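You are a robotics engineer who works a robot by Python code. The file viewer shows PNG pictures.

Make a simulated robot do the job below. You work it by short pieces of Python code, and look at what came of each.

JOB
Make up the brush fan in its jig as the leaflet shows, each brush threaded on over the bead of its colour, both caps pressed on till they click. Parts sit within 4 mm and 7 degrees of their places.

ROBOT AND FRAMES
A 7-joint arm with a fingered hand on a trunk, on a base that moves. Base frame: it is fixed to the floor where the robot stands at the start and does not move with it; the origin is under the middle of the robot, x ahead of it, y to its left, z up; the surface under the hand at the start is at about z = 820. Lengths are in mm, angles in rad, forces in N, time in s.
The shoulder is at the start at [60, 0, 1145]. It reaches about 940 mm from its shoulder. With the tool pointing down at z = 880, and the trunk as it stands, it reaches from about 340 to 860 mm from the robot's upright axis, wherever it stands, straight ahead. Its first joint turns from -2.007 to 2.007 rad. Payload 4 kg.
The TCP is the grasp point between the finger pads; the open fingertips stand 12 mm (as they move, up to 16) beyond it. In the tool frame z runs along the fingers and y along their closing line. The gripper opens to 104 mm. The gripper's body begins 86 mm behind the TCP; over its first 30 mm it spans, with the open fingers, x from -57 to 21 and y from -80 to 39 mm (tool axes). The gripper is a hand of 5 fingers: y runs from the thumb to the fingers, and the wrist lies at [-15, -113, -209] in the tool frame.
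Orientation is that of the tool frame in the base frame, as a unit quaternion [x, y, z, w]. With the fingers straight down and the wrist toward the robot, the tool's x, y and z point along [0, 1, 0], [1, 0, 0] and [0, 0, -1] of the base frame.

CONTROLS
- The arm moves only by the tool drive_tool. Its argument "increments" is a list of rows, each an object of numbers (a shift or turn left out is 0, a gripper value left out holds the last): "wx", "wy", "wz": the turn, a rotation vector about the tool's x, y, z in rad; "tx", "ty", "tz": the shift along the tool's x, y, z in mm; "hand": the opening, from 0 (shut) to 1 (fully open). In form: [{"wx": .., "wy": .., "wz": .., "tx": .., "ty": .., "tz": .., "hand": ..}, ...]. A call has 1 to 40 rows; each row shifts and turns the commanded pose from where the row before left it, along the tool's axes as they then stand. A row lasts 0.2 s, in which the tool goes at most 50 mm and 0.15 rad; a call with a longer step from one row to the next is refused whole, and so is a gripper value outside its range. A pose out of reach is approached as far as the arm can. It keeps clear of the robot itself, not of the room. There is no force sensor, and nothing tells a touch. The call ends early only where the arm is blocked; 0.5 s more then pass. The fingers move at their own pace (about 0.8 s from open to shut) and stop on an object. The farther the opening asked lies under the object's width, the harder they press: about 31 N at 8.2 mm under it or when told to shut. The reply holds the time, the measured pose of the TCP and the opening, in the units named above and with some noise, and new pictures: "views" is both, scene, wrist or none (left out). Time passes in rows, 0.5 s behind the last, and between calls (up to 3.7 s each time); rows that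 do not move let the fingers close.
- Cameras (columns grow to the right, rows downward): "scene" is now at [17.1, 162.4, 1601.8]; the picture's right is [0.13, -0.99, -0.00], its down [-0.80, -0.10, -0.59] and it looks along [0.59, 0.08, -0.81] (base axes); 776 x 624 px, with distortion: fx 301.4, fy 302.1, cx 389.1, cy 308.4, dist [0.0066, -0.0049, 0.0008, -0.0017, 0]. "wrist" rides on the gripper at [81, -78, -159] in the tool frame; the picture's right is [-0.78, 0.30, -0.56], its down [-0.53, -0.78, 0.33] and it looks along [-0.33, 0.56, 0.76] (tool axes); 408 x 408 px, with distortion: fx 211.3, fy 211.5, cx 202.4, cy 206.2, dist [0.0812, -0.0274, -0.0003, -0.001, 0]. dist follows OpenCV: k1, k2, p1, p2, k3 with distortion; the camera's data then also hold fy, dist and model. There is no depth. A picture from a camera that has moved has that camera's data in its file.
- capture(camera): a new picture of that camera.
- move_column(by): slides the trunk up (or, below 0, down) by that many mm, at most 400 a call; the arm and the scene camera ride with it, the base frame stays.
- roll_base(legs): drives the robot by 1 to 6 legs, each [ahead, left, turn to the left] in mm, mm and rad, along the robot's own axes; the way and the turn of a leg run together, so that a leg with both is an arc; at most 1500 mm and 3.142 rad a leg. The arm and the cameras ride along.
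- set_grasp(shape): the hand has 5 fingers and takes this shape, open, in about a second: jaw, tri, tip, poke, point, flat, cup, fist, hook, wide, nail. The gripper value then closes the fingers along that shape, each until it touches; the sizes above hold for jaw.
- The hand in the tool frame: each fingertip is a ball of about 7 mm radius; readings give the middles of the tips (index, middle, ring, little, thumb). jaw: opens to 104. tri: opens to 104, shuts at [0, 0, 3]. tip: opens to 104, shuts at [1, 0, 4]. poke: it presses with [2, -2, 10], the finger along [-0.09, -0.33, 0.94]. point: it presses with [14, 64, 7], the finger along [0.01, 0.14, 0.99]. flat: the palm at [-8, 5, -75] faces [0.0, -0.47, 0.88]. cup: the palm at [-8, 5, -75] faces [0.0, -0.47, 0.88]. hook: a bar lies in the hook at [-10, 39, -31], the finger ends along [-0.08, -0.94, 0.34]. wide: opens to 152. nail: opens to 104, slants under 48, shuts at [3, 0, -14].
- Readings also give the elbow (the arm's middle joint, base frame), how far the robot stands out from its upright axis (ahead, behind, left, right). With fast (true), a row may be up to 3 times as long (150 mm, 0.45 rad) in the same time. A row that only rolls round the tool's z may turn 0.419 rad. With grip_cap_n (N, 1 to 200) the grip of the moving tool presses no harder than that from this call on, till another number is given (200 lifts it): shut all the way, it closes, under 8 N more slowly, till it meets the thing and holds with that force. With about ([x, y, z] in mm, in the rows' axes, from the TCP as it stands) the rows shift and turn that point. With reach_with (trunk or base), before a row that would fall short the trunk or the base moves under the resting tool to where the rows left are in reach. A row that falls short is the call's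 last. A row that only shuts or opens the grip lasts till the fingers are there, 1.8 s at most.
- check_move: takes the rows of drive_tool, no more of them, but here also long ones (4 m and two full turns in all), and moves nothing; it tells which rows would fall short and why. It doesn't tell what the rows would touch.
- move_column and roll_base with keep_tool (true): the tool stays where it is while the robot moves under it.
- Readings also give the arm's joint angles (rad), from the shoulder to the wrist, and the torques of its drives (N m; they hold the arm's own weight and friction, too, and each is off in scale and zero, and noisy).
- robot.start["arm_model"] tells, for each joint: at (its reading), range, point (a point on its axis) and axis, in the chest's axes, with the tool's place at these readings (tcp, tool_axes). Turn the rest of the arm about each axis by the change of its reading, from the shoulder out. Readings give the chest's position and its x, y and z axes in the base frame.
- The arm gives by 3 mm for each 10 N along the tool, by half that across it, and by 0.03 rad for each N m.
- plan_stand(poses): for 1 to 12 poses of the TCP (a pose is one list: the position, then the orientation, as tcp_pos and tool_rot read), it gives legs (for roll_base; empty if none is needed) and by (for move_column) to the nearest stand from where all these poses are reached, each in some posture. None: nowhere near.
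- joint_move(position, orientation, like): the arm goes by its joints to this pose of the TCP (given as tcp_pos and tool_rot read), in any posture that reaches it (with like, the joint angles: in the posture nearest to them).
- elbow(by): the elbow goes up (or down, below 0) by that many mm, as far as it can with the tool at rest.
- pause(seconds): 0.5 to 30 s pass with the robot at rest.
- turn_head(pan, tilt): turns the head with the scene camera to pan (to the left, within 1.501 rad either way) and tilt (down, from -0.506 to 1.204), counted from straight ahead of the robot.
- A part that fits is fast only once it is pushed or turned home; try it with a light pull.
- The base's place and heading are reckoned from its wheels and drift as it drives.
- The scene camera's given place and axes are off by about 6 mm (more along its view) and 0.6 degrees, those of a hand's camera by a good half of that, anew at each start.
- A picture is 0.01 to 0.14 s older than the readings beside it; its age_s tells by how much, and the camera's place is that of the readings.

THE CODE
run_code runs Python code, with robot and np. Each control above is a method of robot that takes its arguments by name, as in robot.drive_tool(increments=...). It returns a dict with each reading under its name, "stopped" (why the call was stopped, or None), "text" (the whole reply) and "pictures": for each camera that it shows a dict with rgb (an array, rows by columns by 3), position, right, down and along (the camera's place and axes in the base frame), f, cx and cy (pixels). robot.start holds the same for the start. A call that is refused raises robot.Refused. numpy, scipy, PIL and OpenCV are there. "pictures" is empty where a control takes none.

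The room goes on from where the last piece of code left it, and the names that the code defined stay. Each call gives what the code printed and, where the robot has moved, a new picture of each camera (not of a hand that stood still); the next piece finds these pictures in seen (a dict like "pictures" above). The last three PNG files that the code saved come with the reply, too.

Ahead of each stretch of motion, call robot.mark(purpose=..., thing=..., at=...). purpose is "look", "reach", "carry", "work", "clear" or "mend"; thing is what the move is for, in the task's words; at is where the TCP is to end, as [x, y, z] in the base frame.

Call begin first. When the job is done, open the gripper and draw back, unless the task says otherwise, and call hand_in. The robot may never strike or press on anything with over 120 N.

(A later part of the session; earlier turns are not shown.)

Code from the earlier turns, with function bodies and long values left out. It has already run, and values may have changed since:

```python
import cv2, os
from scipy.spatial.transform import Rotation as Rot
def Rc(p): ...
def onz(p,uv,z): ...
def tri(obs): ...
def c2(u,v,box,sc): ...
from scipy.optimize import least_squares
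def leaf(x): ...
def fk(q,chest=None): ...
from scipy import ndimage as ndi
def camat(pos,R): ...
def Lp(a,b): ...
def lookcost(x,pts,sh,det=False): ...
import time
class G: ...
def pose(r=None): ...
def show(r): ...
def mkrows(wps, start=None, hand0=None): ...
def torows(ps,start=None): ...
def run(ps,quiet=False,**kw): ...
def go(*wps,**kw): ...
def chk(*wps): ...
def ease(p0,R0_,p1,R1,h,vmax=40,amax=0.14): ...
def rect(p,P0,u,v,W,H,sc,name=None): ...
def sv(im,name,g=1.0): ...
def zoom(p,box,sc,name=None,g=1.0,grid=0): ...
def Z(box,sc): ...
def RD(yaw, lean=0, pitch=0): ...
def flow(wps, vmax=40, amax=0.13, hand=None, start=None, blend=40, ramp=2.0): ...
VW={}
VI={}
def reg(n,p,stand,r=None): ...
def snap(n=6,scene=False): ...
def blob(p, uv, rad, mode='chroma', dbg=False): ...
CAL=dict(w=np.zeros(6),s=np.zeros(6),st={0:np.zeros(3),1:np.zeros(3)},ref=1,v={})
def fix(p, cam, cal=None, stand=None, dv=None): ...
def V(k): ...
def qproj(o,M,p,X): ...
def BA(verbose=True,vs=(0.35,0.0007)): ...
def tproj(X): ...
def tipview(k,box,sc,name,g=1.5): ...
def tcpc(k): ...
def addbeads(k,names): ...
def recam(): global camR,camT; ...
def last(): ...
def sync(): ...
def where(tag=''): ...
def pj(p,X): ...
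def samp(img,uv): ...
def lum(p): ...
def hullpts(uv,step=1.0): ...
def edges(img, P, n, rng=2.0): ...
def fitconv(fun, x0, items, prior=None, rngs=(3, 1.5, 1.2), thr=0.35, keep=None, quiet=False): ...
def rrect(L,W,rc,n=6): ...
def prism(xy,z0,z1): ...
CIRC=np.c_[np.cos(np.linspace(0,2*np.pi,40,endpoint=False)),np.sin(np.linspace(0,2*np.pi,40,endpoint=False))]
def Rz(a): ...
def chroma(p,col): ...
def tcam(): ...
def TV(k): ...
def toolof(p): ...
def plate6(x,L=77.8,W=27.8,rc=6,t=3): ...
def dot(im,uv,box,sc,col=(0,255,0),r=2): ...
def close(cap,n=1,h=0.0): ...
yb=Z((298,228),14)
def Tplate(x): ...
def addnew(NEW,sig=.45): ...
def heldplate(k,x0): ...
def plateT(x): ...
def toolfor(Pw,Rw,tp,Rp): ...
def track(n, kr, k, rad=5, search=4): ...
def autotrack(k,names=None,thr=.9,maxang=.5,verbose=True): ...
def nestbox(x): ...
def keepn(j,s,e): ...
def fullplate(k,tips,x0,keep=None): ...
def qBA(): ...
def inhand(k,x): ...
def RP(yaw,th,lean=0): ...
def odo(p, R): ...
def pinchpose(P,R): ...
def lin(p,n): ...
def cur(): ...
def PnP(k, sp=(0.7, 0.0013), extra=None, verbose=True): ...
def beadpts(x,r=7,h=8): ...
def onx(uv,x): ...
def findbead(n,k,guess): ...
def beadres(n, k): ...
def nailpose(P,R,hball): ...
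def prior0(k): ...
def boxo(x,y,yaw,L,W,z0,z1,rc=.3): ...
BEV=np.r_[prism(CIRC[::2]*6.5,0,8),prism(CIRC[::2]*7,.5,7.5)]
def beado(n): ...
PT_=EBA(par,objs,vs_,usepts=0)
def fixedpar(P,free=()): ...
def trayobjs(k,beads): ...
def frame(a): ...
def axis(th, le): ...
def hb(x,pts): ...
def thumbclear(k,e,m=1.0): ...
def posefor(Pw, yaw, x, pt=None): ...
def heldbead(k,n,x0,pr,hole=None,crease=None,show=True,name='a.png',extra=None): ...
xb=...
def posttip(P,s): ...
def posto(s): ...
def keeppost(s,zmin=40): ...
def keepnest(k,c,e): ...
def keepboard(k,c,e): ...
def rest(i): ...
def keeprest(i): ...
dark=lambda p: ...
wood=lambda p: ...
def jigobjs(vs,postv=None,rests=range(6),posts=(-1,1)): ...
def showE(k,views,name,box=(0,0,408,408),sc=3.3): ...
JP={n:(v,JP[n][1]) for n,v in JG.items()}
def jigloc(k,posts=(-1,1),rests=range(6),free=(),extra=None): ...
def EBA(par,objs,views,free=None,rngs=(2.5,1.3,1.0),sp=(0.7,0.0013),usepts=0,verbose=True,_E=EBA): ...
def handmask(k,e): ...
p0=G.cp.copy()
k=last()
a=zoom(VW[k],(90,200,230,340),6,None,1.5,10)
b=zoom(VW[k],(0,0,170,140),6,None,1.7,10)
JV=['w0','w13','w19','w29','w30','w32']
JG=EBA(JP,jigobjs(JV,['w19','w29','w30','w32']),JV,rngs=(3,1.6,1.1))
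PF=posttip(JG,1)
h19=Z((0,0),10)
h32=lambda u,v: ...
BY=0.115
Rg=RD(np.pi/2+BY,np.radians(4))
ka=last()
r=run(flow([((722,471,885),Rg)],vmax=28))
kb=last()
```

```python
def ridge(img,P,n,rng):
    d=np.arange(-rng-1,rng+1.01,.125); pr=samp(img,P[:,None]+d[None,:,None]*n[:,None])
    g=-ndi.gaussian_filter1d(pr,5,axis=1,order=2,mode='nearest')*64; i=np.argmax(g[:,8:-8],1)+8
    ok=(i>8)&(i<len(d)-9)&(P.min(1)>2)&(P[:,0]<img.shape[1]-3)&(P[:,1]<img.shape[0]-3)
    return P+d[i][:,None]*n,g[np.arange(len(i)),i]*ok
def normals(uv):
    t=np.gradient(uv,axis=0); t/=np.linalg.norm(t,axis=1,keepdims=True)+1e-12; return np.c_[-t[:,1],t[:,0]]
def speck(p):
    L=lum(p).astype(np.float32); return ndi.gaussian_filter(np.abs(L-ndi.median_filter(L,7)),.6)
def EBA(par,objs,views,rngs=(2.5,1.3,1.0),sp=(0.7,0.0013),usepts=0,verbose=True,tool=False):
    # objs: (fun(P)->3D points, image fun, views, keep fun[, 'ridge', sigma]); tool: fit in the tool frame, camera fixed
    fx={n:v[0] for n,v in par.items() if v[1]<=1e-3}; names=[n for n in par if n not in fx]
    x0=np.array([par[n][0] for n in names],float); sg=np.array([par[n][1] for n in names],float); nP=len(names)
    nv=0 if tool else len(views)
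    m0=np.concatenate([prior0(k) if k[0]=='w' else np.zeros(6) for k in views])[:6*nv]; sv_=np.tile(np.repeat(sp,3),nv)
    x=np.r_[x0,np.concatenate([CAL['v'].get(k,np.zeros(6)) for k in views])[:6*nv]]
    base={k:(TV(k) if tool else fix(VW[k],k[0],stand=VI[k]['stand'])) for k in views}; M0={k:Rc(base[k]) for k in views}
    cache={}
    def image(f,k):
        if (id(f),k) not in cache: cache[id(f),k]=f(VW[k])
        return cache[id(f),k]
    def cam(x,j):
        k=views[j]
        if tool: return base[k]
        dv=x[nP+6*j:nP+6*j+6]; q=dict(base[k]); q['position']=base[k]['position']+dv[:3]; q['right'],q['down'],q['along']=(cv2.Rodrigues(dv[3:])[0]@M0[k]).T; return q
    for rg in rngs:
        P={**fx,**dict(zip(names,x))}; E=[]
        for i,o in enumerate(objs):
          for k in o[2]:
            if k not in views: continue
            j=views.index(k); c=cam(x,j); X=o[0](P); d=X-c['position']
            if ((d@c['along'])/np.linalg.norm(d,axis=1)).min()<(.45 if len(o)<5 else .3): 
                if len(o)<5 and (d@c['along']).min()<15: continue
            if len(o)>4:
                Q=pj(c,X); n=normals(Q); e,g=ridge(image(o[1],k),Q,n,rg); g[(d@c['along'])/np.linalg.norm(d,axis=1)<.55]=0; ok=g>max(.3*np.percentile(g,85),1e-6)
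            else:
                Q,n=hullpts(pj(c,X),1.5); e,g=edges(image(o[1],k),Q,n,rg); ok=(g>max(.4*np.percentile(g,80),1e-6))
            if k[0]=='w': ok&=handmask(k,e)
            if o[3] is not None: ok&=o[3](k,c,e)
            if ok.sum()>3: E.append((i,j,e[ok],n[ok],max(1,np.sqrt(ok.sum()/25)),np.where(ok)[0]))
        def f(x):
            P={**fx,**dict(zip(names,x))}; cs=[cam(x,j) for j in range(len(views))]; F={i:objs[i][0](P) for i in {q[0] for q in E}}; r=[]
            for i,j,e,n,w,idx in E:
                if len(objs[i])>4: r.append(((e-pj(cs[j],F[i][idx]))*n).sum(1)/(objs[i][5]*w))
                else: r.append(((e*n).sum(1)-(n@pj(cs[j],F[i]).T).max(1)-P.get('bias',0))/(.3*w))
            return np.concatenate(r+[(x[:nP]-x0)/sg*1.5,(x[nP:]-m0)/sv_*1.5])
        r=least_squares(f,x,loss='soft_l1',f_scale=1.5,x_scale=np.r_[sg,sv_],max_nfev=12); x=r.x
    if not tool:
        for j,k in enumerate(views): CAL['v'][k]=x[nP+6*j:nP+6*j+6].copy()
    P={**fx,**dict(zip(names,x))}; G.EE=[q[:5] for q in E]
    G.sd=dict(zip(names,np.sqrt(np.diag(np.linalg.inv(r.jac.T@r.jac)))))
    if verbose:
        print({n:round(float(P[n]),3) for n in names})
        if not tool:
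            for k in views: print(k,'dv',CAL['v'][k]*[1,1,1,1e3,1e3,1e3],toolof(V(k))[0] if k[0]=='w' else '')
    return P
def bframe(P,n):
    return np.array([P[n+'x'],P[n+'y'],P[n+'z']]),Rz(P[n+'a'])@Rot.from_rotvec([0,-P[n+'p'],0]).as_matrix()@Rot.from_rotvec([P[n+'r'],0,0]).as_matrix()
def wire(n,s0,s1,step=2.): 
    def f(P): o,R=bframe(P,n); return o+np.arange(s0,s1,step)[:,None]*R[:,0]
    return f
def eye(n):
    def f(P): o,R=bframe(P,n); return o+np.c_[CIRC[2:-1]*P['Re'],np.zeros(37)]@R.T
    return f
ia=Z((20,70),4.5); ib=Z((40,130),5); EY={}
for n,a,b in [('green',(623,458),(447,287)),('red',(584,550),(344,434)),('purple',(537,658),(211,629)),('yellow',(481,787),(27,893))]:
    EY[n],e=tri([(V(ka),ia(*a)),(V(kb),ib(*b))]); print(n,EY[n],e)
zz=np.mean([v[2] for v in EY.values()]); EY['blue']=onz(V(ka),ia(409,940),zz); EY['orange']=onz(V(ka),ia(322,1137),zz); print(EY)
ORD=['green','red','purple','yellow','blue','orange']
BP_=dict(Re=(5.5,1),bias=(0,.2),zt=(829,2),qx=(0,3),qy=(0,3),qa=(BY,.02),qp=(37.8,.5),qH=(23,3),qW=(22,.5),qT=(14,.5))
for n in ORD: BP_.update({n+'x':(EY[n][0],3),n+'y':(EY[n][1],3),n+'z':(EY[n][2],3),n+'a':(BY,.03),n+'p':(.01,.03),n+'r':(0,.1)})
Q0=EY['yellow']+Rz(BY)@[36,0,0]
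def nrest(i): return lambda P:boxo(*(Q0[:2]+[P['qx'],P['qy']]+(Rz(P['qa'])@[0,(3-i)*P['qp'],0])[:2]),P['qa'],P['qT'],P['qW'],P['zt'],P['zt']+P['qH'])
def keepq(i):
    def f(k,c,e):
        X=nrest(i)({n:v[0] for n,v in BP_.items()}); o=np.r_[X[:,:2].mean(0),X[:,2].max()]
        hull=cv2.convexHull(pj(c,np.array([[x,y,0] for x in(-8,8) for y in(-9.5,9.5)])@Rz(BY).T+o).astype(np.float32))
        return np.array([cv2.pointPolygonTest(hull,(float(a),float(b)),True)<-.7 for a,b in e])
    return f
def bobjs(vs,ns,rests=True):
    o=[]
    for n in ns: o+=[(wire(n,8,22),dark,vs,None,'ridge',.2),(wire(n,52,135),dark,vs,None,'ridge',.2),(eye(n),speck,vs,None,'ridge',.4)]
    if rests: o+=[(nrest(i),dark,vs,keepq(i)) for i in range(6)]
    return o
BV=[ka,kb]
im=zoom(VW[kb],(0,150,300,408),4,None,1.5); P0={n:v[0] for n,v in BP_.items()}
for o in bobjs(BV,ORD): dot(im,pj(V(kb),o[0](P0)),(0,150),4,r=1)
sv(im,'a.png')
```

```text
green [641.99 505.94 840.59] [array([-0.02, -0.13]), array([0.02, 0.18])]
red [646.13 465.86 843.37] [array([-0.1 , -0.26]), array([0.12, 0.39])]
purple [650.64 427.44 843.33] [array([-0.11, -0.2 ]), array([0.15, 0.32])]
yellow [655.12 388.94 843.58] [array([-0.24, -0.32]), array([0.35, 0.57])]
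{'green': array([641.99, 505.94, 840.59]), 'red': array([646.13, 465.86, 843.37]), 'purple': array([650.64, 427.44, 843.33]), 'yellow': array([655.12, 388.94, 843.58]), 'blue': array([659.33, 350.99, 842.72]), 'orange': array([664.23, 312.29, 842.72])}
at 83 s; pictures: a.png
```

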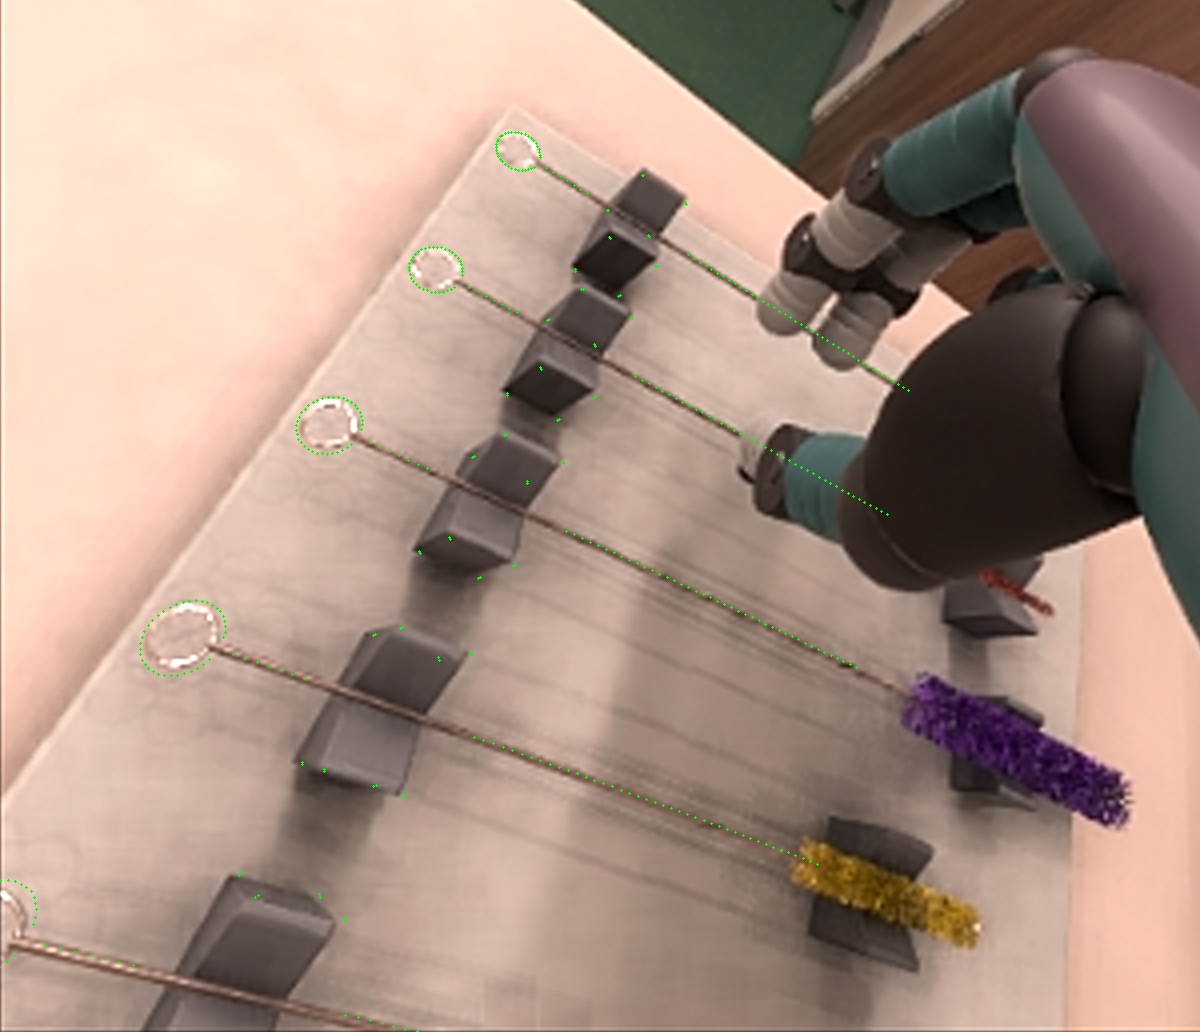

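```python
Q0=EY['yellow']+Rz(BY)@[34.5,0,0]; BP_['Re']=(4.7,.7); BP_['qp']=(38.4,.5)
BP_['greenx']=(641.7,3);BP_['greeny']=(504,3);BP_['greenz']=(843.3,3)
for k in BV: VI[k]['mask']=[(tproj(VI[k]['r']['fingertips'][1])[0],(235,205),11)]
BV=[ka,kb,'w19','w32']
t0=time.time(); BG=EBA(BP_,bobjs(BV,ORD),BV,rngs=(3,1.6,1.1)); print(time.time()-t0); showE(kb,BV,'a.png',(0,150,300,408),4)
print({n:round(G.sd[n],2) for n in ['redx','redy','redz','redp','zt']})
for n in ORD: o,R=bframe(BG,n); print(n,o,o+R[:,0]*78,np.degrees([BG[n+'a'],BG[n+'p'],BG[n+'r']]))
```

```text
{'Re': 4.246, 'bias': -0.068, 'zt': 827.881, 'qx': 0.791, 'qy': -0.825, 'qa': 0.112, 'qp': 38.15, 'qH': 25.545, 'qW': 22.287, 'qT': 14.313, 'greenx': 642.683, 'greeny': 502.191, 'greenz': 844.997, 'greena': 0.106, 'greenp': 0.008, 'greenr': -0.061, 'redx': 646.74, 'redy': 464.114, 'redz': 845.102, 'reda': 0.108, 'redp': 0.009, 'redr': -0.062, 'purplex': 650.997, 'purpley': 425.972, 'purplez': 845.344, 'purplea': 0.113, 'purplep': 0.001, 'purpler': -0.022, 'yellowx': 655.221, 'yellowy': 387.85, 'yellowz': 846.047, 'yellowa': 0.115, 'yellowp': -0.003, 'yellowr': 0.011, 'bluex': 659.824, 'bluey': 350.028, 'bluez': 845.902, 'bluea': 0.113, 'bluep': 0.003, 'bluer': 0.011, 'orangex': 663.99, 'orangey': 312.288, 'orangez': 845.923, 'orangea': 0.113, 'orangep': 0.001, 'oranger': -0.216}
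w33 dv [-0.02  0.07 -0.68  0.55 -0.42  0.43] [697.49 387.97 933.52]
w34 dv [ 0.48 -0.61 -0.43  0.17 -0.16 -0.77] [721.68 473.7  884.52]
w19 dv [-0.31  0.5   1.13  0.75 -0.05  0.09] [476.74  36.86 966.7 ]
w32 dv [-0.48 -0.07 -0.12 -0.32  0.67  0.98] [490.86  47.15 969.96]
7.913943290710449
{'redx': np.float64(0.35), 'redy': np.float64(0.53), 'redz': np.float64(0.76), 'redp': np.float64(0.01), 'zt': np.float64(0.51)}
green [642.68 502.19 845.  ] [720.25 510.42 845.62] [ 6.05  0.46 -3.51]
red [646.74 464.11 845.1 ] [724.28 472.52 845.78] [ 6.19  0.5  -3.57]
purple [651.   425.97 845.34] [728.5  434.79 845.4 ] [ 6.49  0.04 -1.27]
yellow [655.22 387.85 846.05] [732.71 396.78 845.82] [ 6.57 -0.17  0.61]
blue [659.82 350.03 845.9 ] [737.33 358.79 846.13] [6.45 0.17 0.64]
orange [663.99 312.29 845.92] [741.49 321.07 846.03] [  6.47   0.08 -12.39]
at 83 s; pictures: a.png
```

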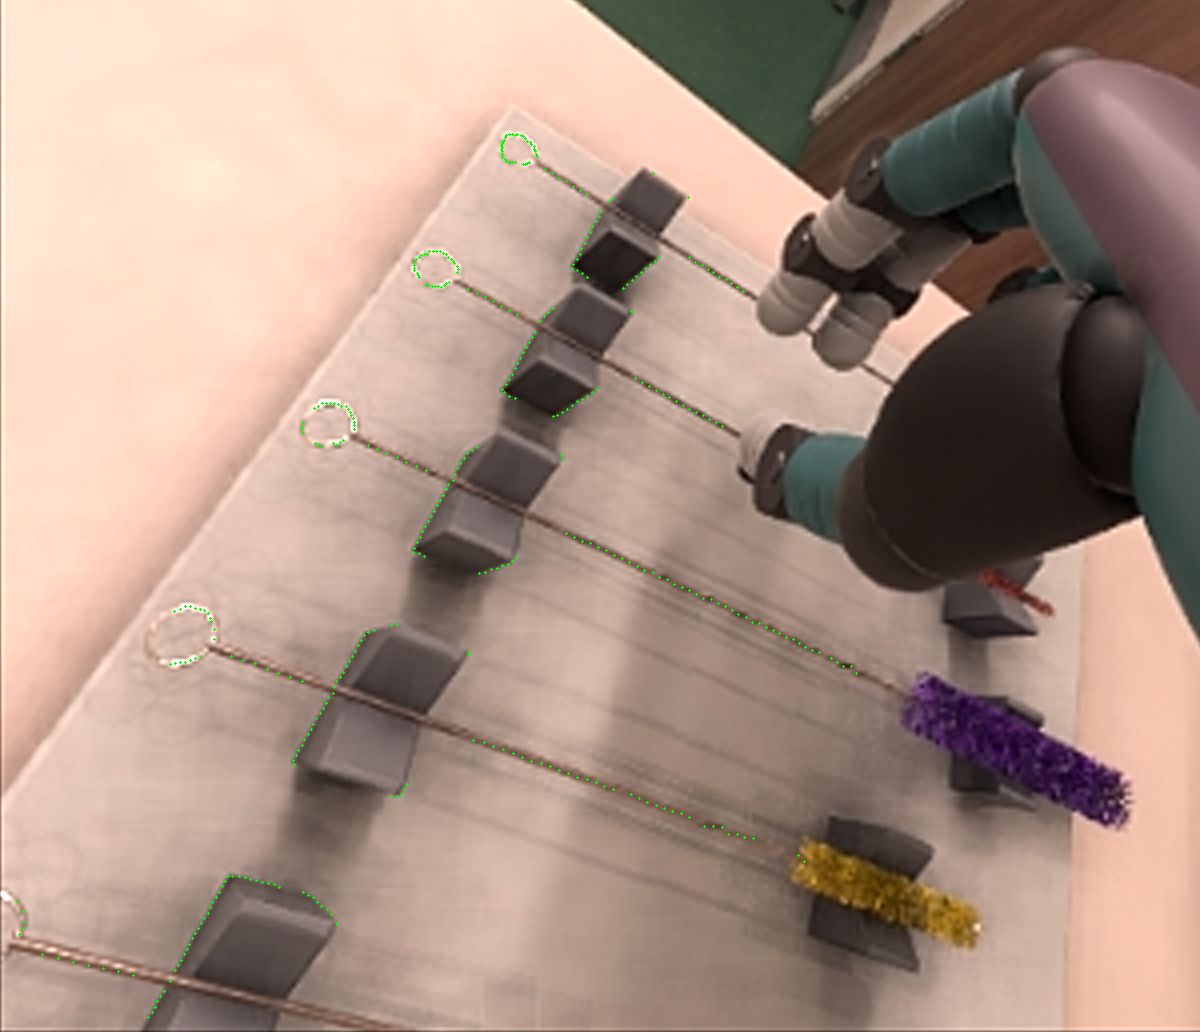

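```python
BY=0.1125; ZW=845.8
for n in ORD: BG[n+'a']=BY; BG[n+'p']=0; BG[n+'r']=0
BG['greenz']=BG['redz']=BG['purplez']=845.6; BG['greeny']-=.4; BG['redy']-=.35; BG['purpley']-=.1
TPIN=np.array([-0.5,-0.3,3.5])
def brushgrasp(n,s,lean):
    o,R=bframe(BG,n); Rg=RD(np.pi/2+BY,lean); return o+R[:,0]*s-Rg@TPIN,Rg
def bloc(k,ns):
    VI[k]['mask']=VI[k].get('mask',[])+[(tproj(VI[k]['r']['fingertips'][1])[0],(235,205),11)]
    EBA(fixedpar(BG),bobjs([k],ns),[k],rngs=(3,1.6,1.1),verbose=False)
def wirein(k,n,s):
    p,R=toolof(V(k)); o,Rb_=bframe(BG,n); print('tcp',p,'wire in tool',R.T@(o+Rb_[:,0]*s-p),'dir',R.T@Rb_[:,0],'dv',CAL['v'][k]*[1,1,1,1e3,1e3,1e3])
bloc(kb,ORD[:4]); cur(); gp,Rg=brushgrasp('red',78,np.radians(4)); robot.mark(purpose='reach',thing='red brush',at=gp.round().tolist())
r=run(flow([(gp+[0,0,15],Rg),(gp,Rg)],vmax=11,blend=6,hand=0.14)); print(r['fingertips'])
snap(); k=last(); bloc(k,ORD[:4]); wirein(k,'red',78); showE(k,[k],'a.png',(0,150,300,408),4)
```

```text
t 84.6 stop None tcp [723.3, 471.9, 851.9] gap 12.8 q [-0.382, 1.518, 0.384, 0.401, 0.358, 1.051, -1.47] tq [0.46, -38.3, 1.78, -5.68, 0.84, -0.15, -0.01]
   meas-cmd [-0.44 -0.62  2.79] rot [ 4.17  2.33 -0.33] mrad; chest [83.9, 44.9, 1145.3]
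[[7.3, 14.4, 4.6], [-9.1, 14.6, 4.8], [-24.9, -7.6, -55.3], [-37.3, -8.0, -62.2], [0.0, -14.9, 3.3]]
view w35
tcp [723.32 471.15 850.09] wire in tool [-1.08  0.93  4.57] dir [-1.  0. -0.] dv [ 0.92  0.18 -0.57  1.33  0.15 -0.16]
at 85 s; pictures: scene, wrist, a.png
```

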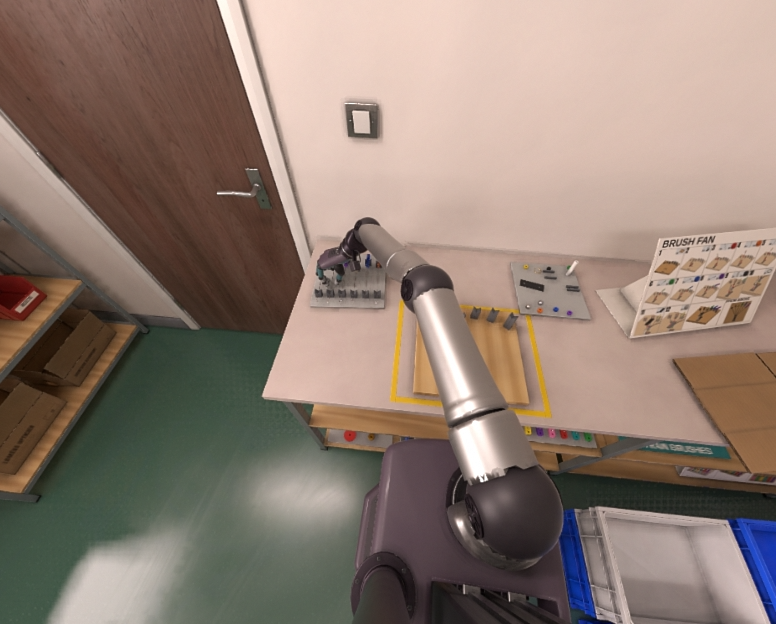

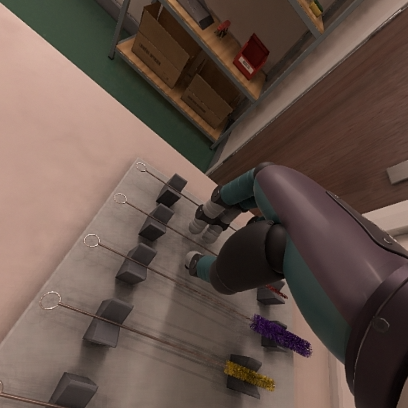

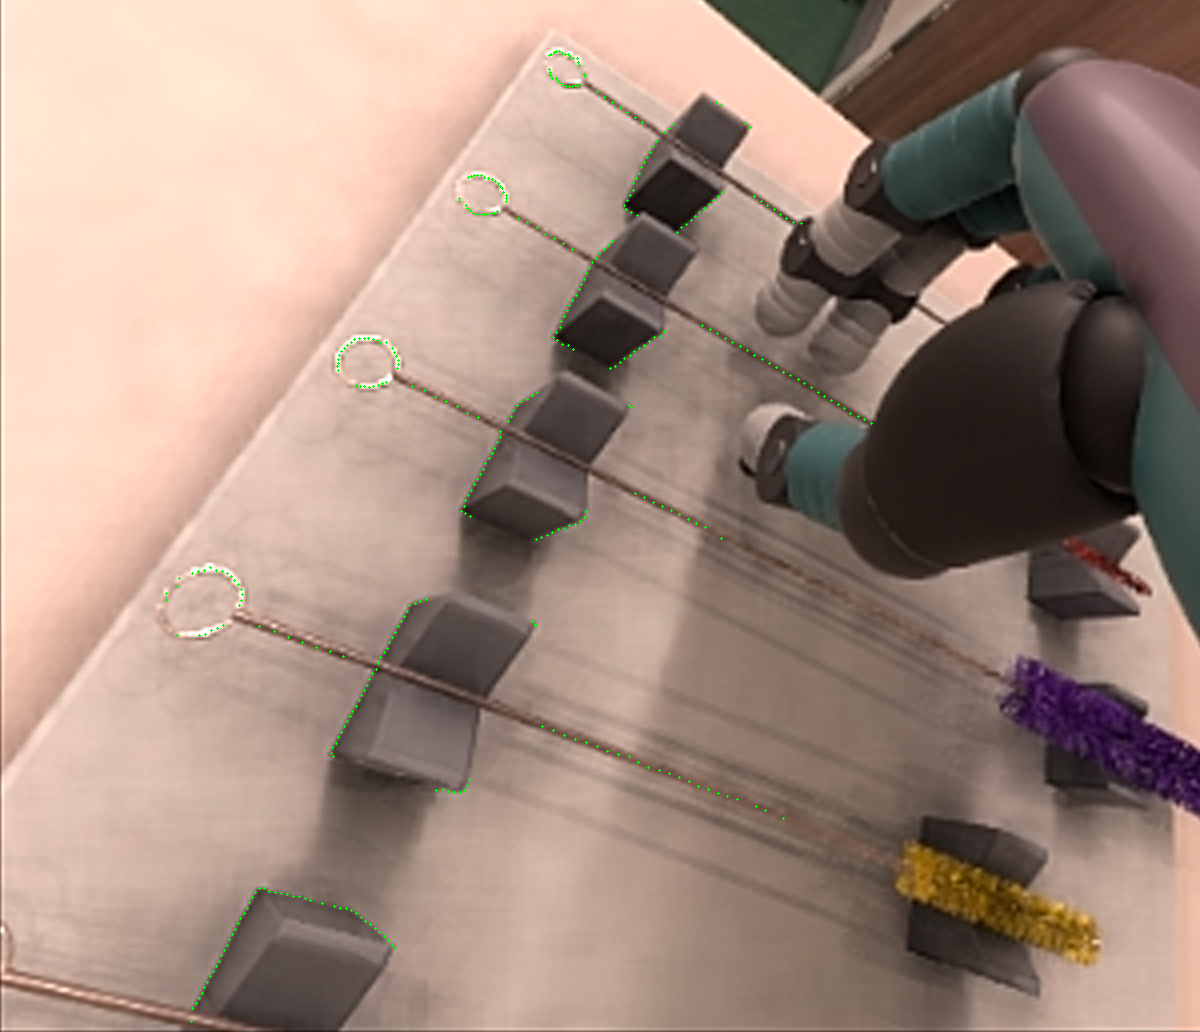

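```python
cur(); p1=G.cp+G.cR@[0,1.0,1.0]
r=run([(p1,G.cR,0.14),(p1,G.cR,0.14),(p1,G.cR,0.0)],grip_cap_n=4); print(r['fingertips'])
snap(); k=last(); bloc(k,['green','purple','yellow']); wirein(k,'red',78)
box=(100,175,250,290); im=zoom(V(k),box,10,None,1.7,10); dot(im,pj(V(k),np.r_[eye('red')(BG),wire('red',5,120,4)(BG)]),box,10,r=1); sv(im,'a.png')
```

```text
t 86.3 stop None tcp [723.1, 472.8, 849.5] gap 0.0 q [-0.386, 1.527, 0.384, 0.389, 0.358, 1.054, -1.468] tq [-0.03, -37.87, 1.66, -5.84, 0.81, -0.07, 0.03]
   meas-cmd [-0.1   0.59  0.34] rot [ 1.71 -0.01  1.24] mrad; chest [83.9, 44.9, 1145.3]
[[8.6, 3.5, 4.3], [-8.0, 3.0, 3.9], [-25.4, -6.6, -58.9], [-35.7, -8.3, -64.7], [0.3, -6.1, 2.9]]
view w36
tcp [723.76 472.2  848.97] wire in tool [-0.52  0.01  3.38] dir [-1.  0. -0.] dv [-0.22  0.17 -0.64  0.27  0.39  0.1 ]
at 86 s; pictures: scene, wrist, a.png
```

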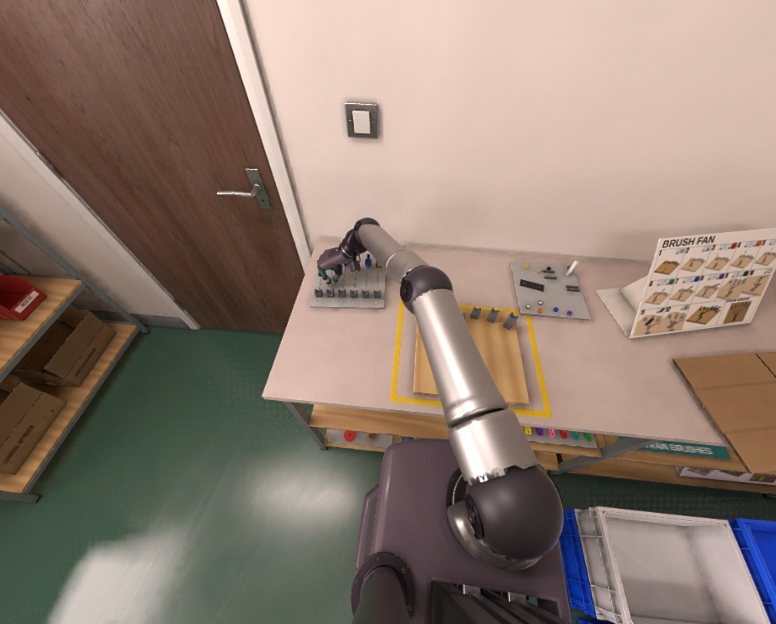

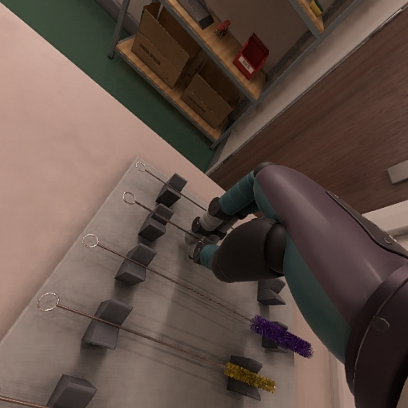

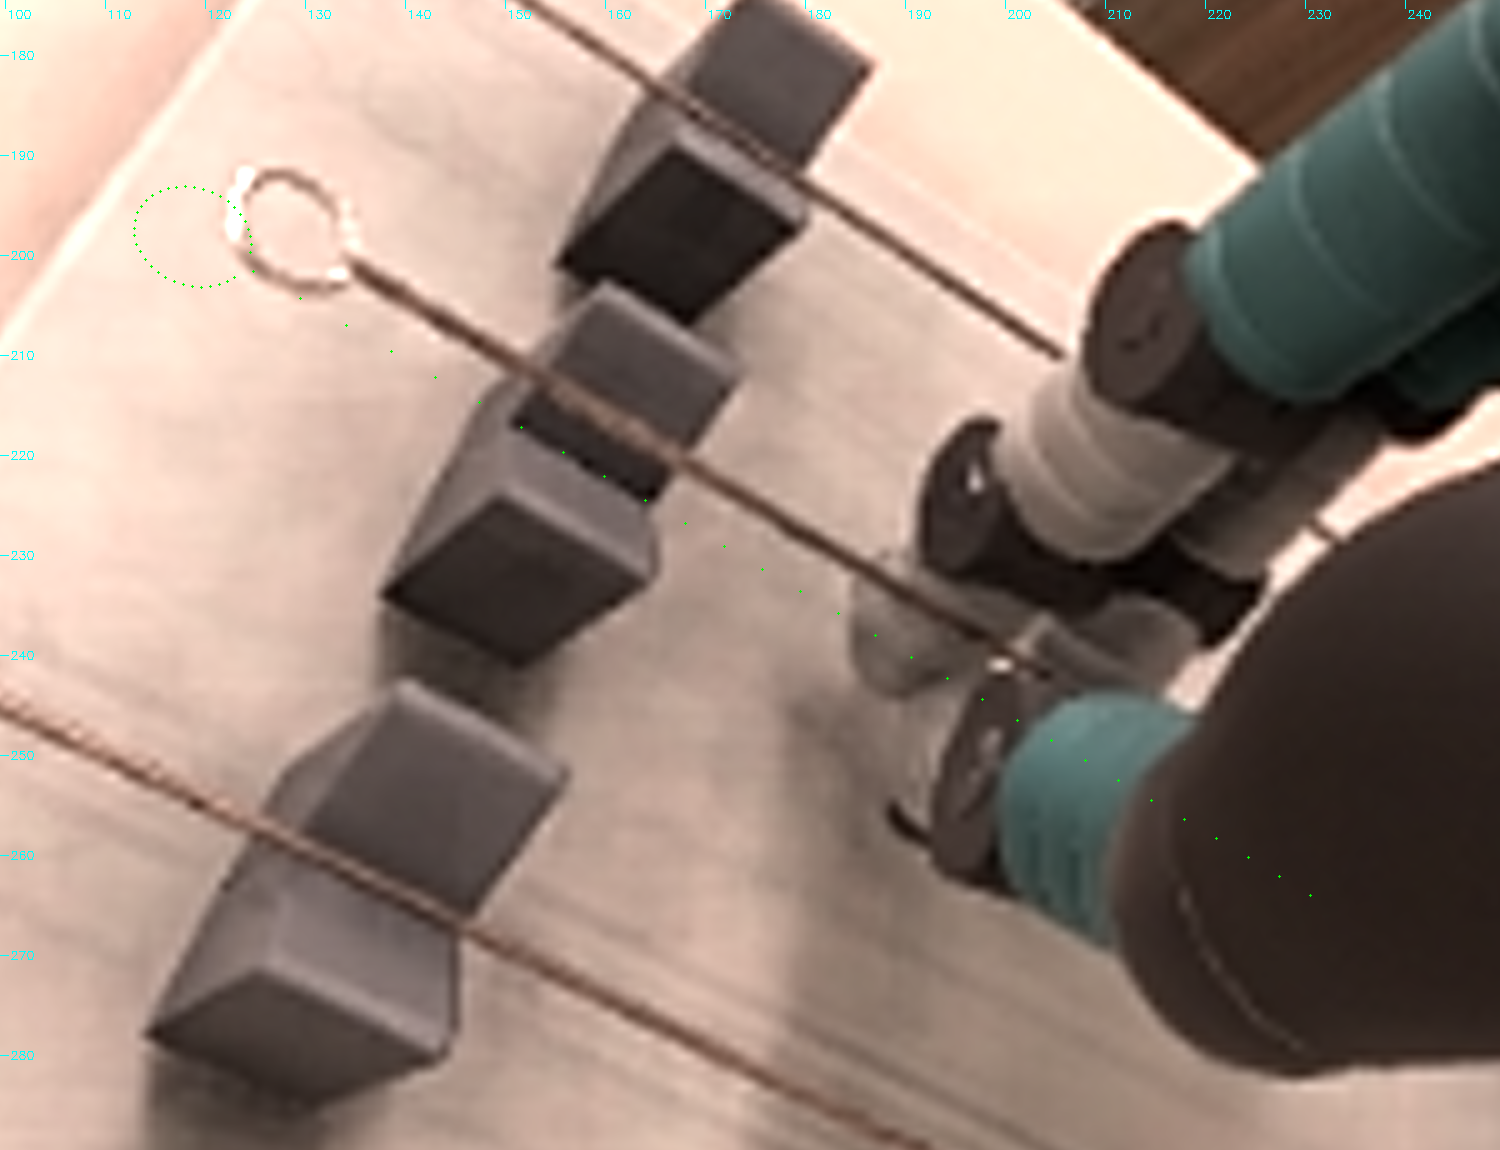

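```python
snap(scene=True); k=last(); CAL['v'][k]=CAL['v']['w36'].copy()
# brush in a level frame of the tool: X along the wire (tool -x), Y = tool y, Z = tool -z
LB=np.array([[-1,0,0],[0,1,0],[0,0,-1.]])
def hframe(P):
    R=LB@Rz(P['a'])@Rot.from_rotvec([0,-P['p'],0]).as_matrix()@Rot.from_rotvec([P['r'],0,0]).as_matrix()
    return np.array([0,P['y'],P['z']])-R[:,0]*P['s'],R
def hwire(s0,s1): 
    def f(P): o,R=hframe(P); return o+np.arange(s0,s1,1.5)[:,None]*R[:,0]
    return f
def heye(P): o,R=hframe(P); return o+np.c_[CIRC[2:-1]*P['Re'],np.zeros(37)]@R.T
def heldbrush(k,par,img=None,eyeimg=None,s1=62,rngs=(3,1.6,1.1),name='a.png',box=(95,165,235,275),keep=None):
    P=EBA(par,[(hwire(7,s1),img or dark,[k],keep,'ridge',.2),(heye,eyeimg or speck,[k],keep,'ridge',.35)],[k],rngs=rngs,tool=True,verbose=False)
    o,R=hframe(P); print({n:round(float(v),3) for n,v in P.items()},'eye',o,'sd',{n:round(float(v),3) for n,v in G.sd.items()})
    if name:
        sc=int(1500/(box[2]-box[0])); im=zoom(VW[k],box,sc,None,1.6,10); dot(im,tproj(np.r_[heye(P)[::2],hwire(7,200)(P)[::3]]),box,sc,r=1); sv(im,name)
    return P
t=tcam(); print([onz(t,uv,z) for z in(-6,-9,-12) for uv in[(128.7,197.7),(196,238)]])
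HB=heldbrush(k,dict(y=(-1.5,.7),z=(-9,4),s=(78,.7),a=(0,.05),p=(0,.1),r=(0,.3),Re=(4.3,1e-3)),box=(95,165,300,320))
zoom(VW['s'+k[1:]],(305,235,385,312),13,'b.png',1.3);
```

```text
view w37
[array([72.08, -0.34, -6.  ]), array([ 8.61, -0.24, -6.  ]), array([72.23, -1.88, -9.  ]), array([10.03, -1.79, -9.  ]), array([ 72.38,  -3.42, -12.  ]), array([ 11.44,  -3.33, -12.  ])]
{'Re': 4.3, 'y': -1.418, 'z': -9.015, 's': 79.564, 'a': -0.017, 'p': 0.045, 'r': 0.178} eye [79.47 -0.07 -5.45] sd {'y': 0.442, 'z': 0.888, 's': 0.227, 'a': 0.018, 'p': 0.035, 'r': 0.204}
at 86 s; pictures: a.png, b.png
```

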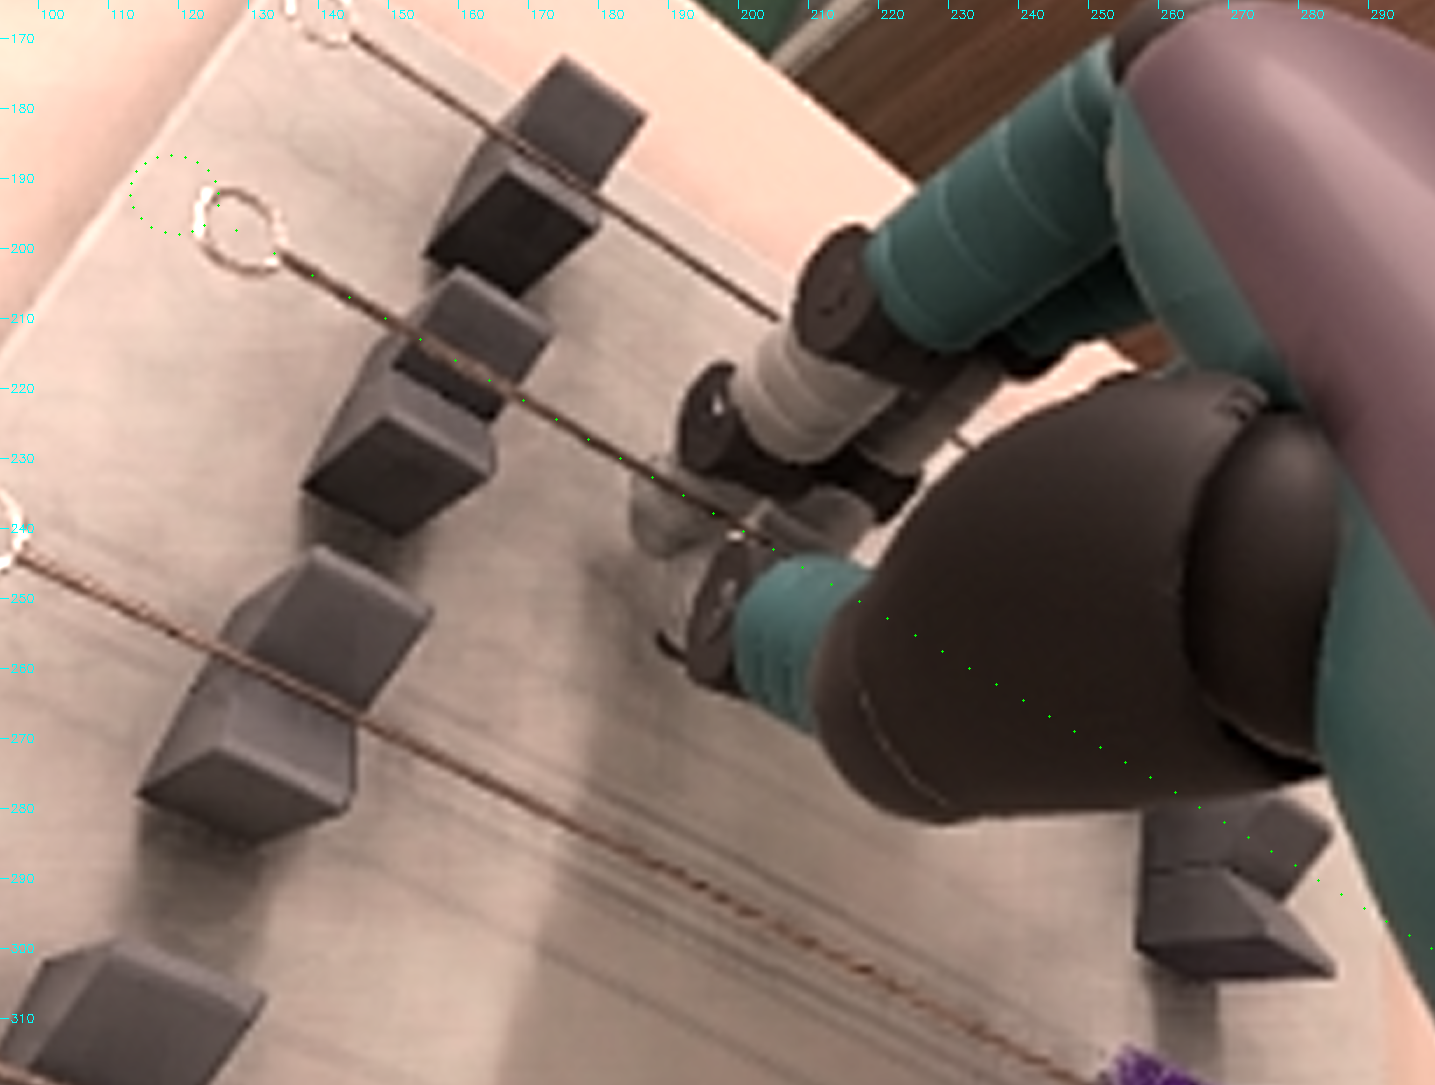

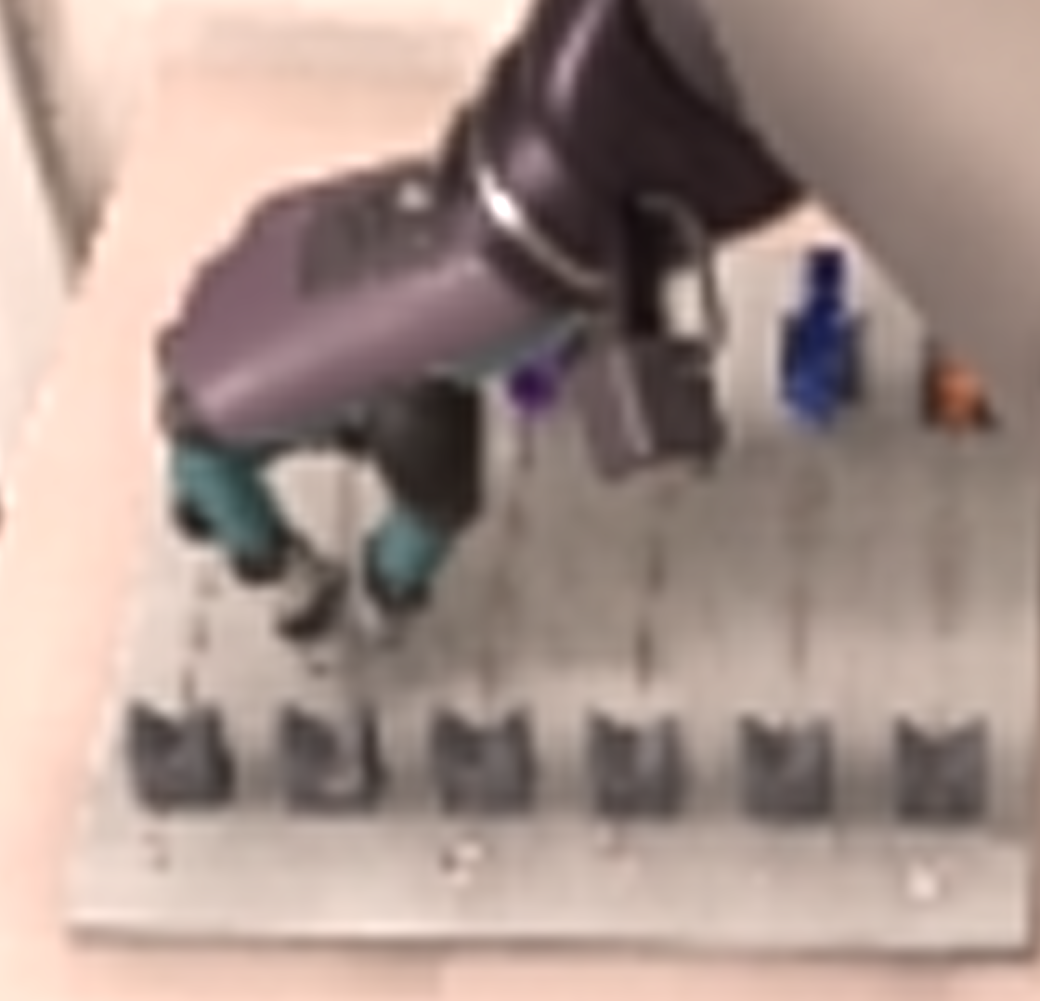

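```python
sk='s'+k[1:]; sq=Z((305,235),13)
# scene view tied to the tray by the eyes of the other brushes
p=V(sk); off=np.mean([sq(*uv)-pj(p,bframe(BG,n)[0])[0] for n,uv in [('purple',(460,857)),('orange',(922,880))]],0); print(off)
print('eye',tri([(V(k),(128.7,197.7)),(p,sq(345,775)-off)]))
# two-post grip
CAL['v']['w10']=CAL['v']['w9'].copy()
EBA(fixedpar(PT_),trayobjs('w10',['yellow','blue','purple','orange']),['w10'],verbose=False)
for kk in ['w9','w10']:
    pp=V(kk); x=fitconv(lambda x,j:[plate6([x[0],x[1],PT_['zt'],0,0,x[2]])],[797,-303.5,.44],[(pp,[-lum(pp)])],quiet=True); q,R=toolof(pp); print(kk,'plate centre in tool',R.T@(np.r_[x[:2],PT_['zt']+68]-q),VI[kk]['r']['fingertips'][0::4])
for kk in ['w22','w27']:
    VI[kk]['mask']=[]; pp=V(kk); q,R=toolof(pp)
    x=fitconv(lambda x,j:[BEV+[x[0],x[1],PT_['zt']]],[893,-300],[(pp,[lin(pp,'red')])],quiet=True,keep=lambda j,s,e:thumbclear(kk,e),rngs=(4,2,1.2)); print(kk,'bead in tool',R.T@(np.r_[x,PT_['zt']+4]-q),VI[kk]['r']['fingertips'][0::4])
jigloc('w31',rests=range(4)); q,R=toolof(V('w31')); print('w31 bead - post',q+R@xb[:3]-PF)
```

```text
[-0.33 -0.03]
eye (array([652.41, 450.3 , 875.31]), [array([-0.8 ,  0.52]), array([-0.15, -0.12])])
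w9 plate centre in tool [-0.96 -0.73  3.58] [[0.1, 42.0, 4.1], [-0.5, -43.4, 3.6]]
w10 plate centre in tool [-0.98 -2.04  3.28] [[-0.8, 30.3, 4.0], [0.2, -35.0, 3.1]]
w22 bead in tool [2.52 0.77 9.12] [[-0.3, 12.6, 5.2], [-0.1, -14.0, 2.6]]
w27 bead in tool [ 3.3  -0.96 -8.97] [[2.7, 10.5, -13.8], [1.5, -14.3, -14.8]]
w31 bead - post [-0.34  1.21 -9.28]
at 86 s; pictures: none, as the robot has not moved
```

```python
G.cp,G.cR=toolof(V('w36')); p0=G.cp.copy(); R_=G.cR.copy()
robot.mark(purpose='mend',thing='red brush',at=[724,474,885])
ps=[(p0+[0,.7,-2.5],R_,0),(p0+[0,1.5,-5],R_,0.04),(p0+[0,2.2,-6],R_,0.08),(p0+[0,2.5,-6],R_,0.12),(p0+[0,2.5,-6],R_,0.17),(p0+[0,2.5,-6],R_,0.17)]
ps+=flow([(p0+[0,2.5,36],R_)],vmax=14,hand=.17,start=(p0+[0,2.5,-6],R_))
r=run(ps)
r=robot.set_grasp(shape='nail'); G.last=r; G.hand=1.0
snap(scene=True); k=last(); bloc(k,['green','purple','yellow']); print(toolof(V(k))[0])
box=(80,170,300,330); im=zoom(V(k),box,7,None,1.6,10); dot(im,pj(V(k),np.r_[eye('red')(BG),wire('red',5,200,4)(BG)]),box,7,r=1); sv(im,'a.png')
zoom(VW['s'+k[1:]],(305,235,385,312),13,'b.png',1.3);
```

```text
t 89.3 stop None tcp [723.8, 476.0, 886.5] gap 18.9 q [-0.382, 1.456, 0.382, 0.428, 0.351, 1.075, -1.433] tq [-0.45, -38.17, 1.65, -6.2, 0.82, -0.01, 0.09]
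   meas-cmd [0.04 1.3  1.53] rot [0.13 1.31 1.04] mrad; chest [83.9, 44.9, 1145.3]
view w38
[724.17 474.64 885.98]
at 90 s; pictures: scene, wrist, a.png, b.png
```

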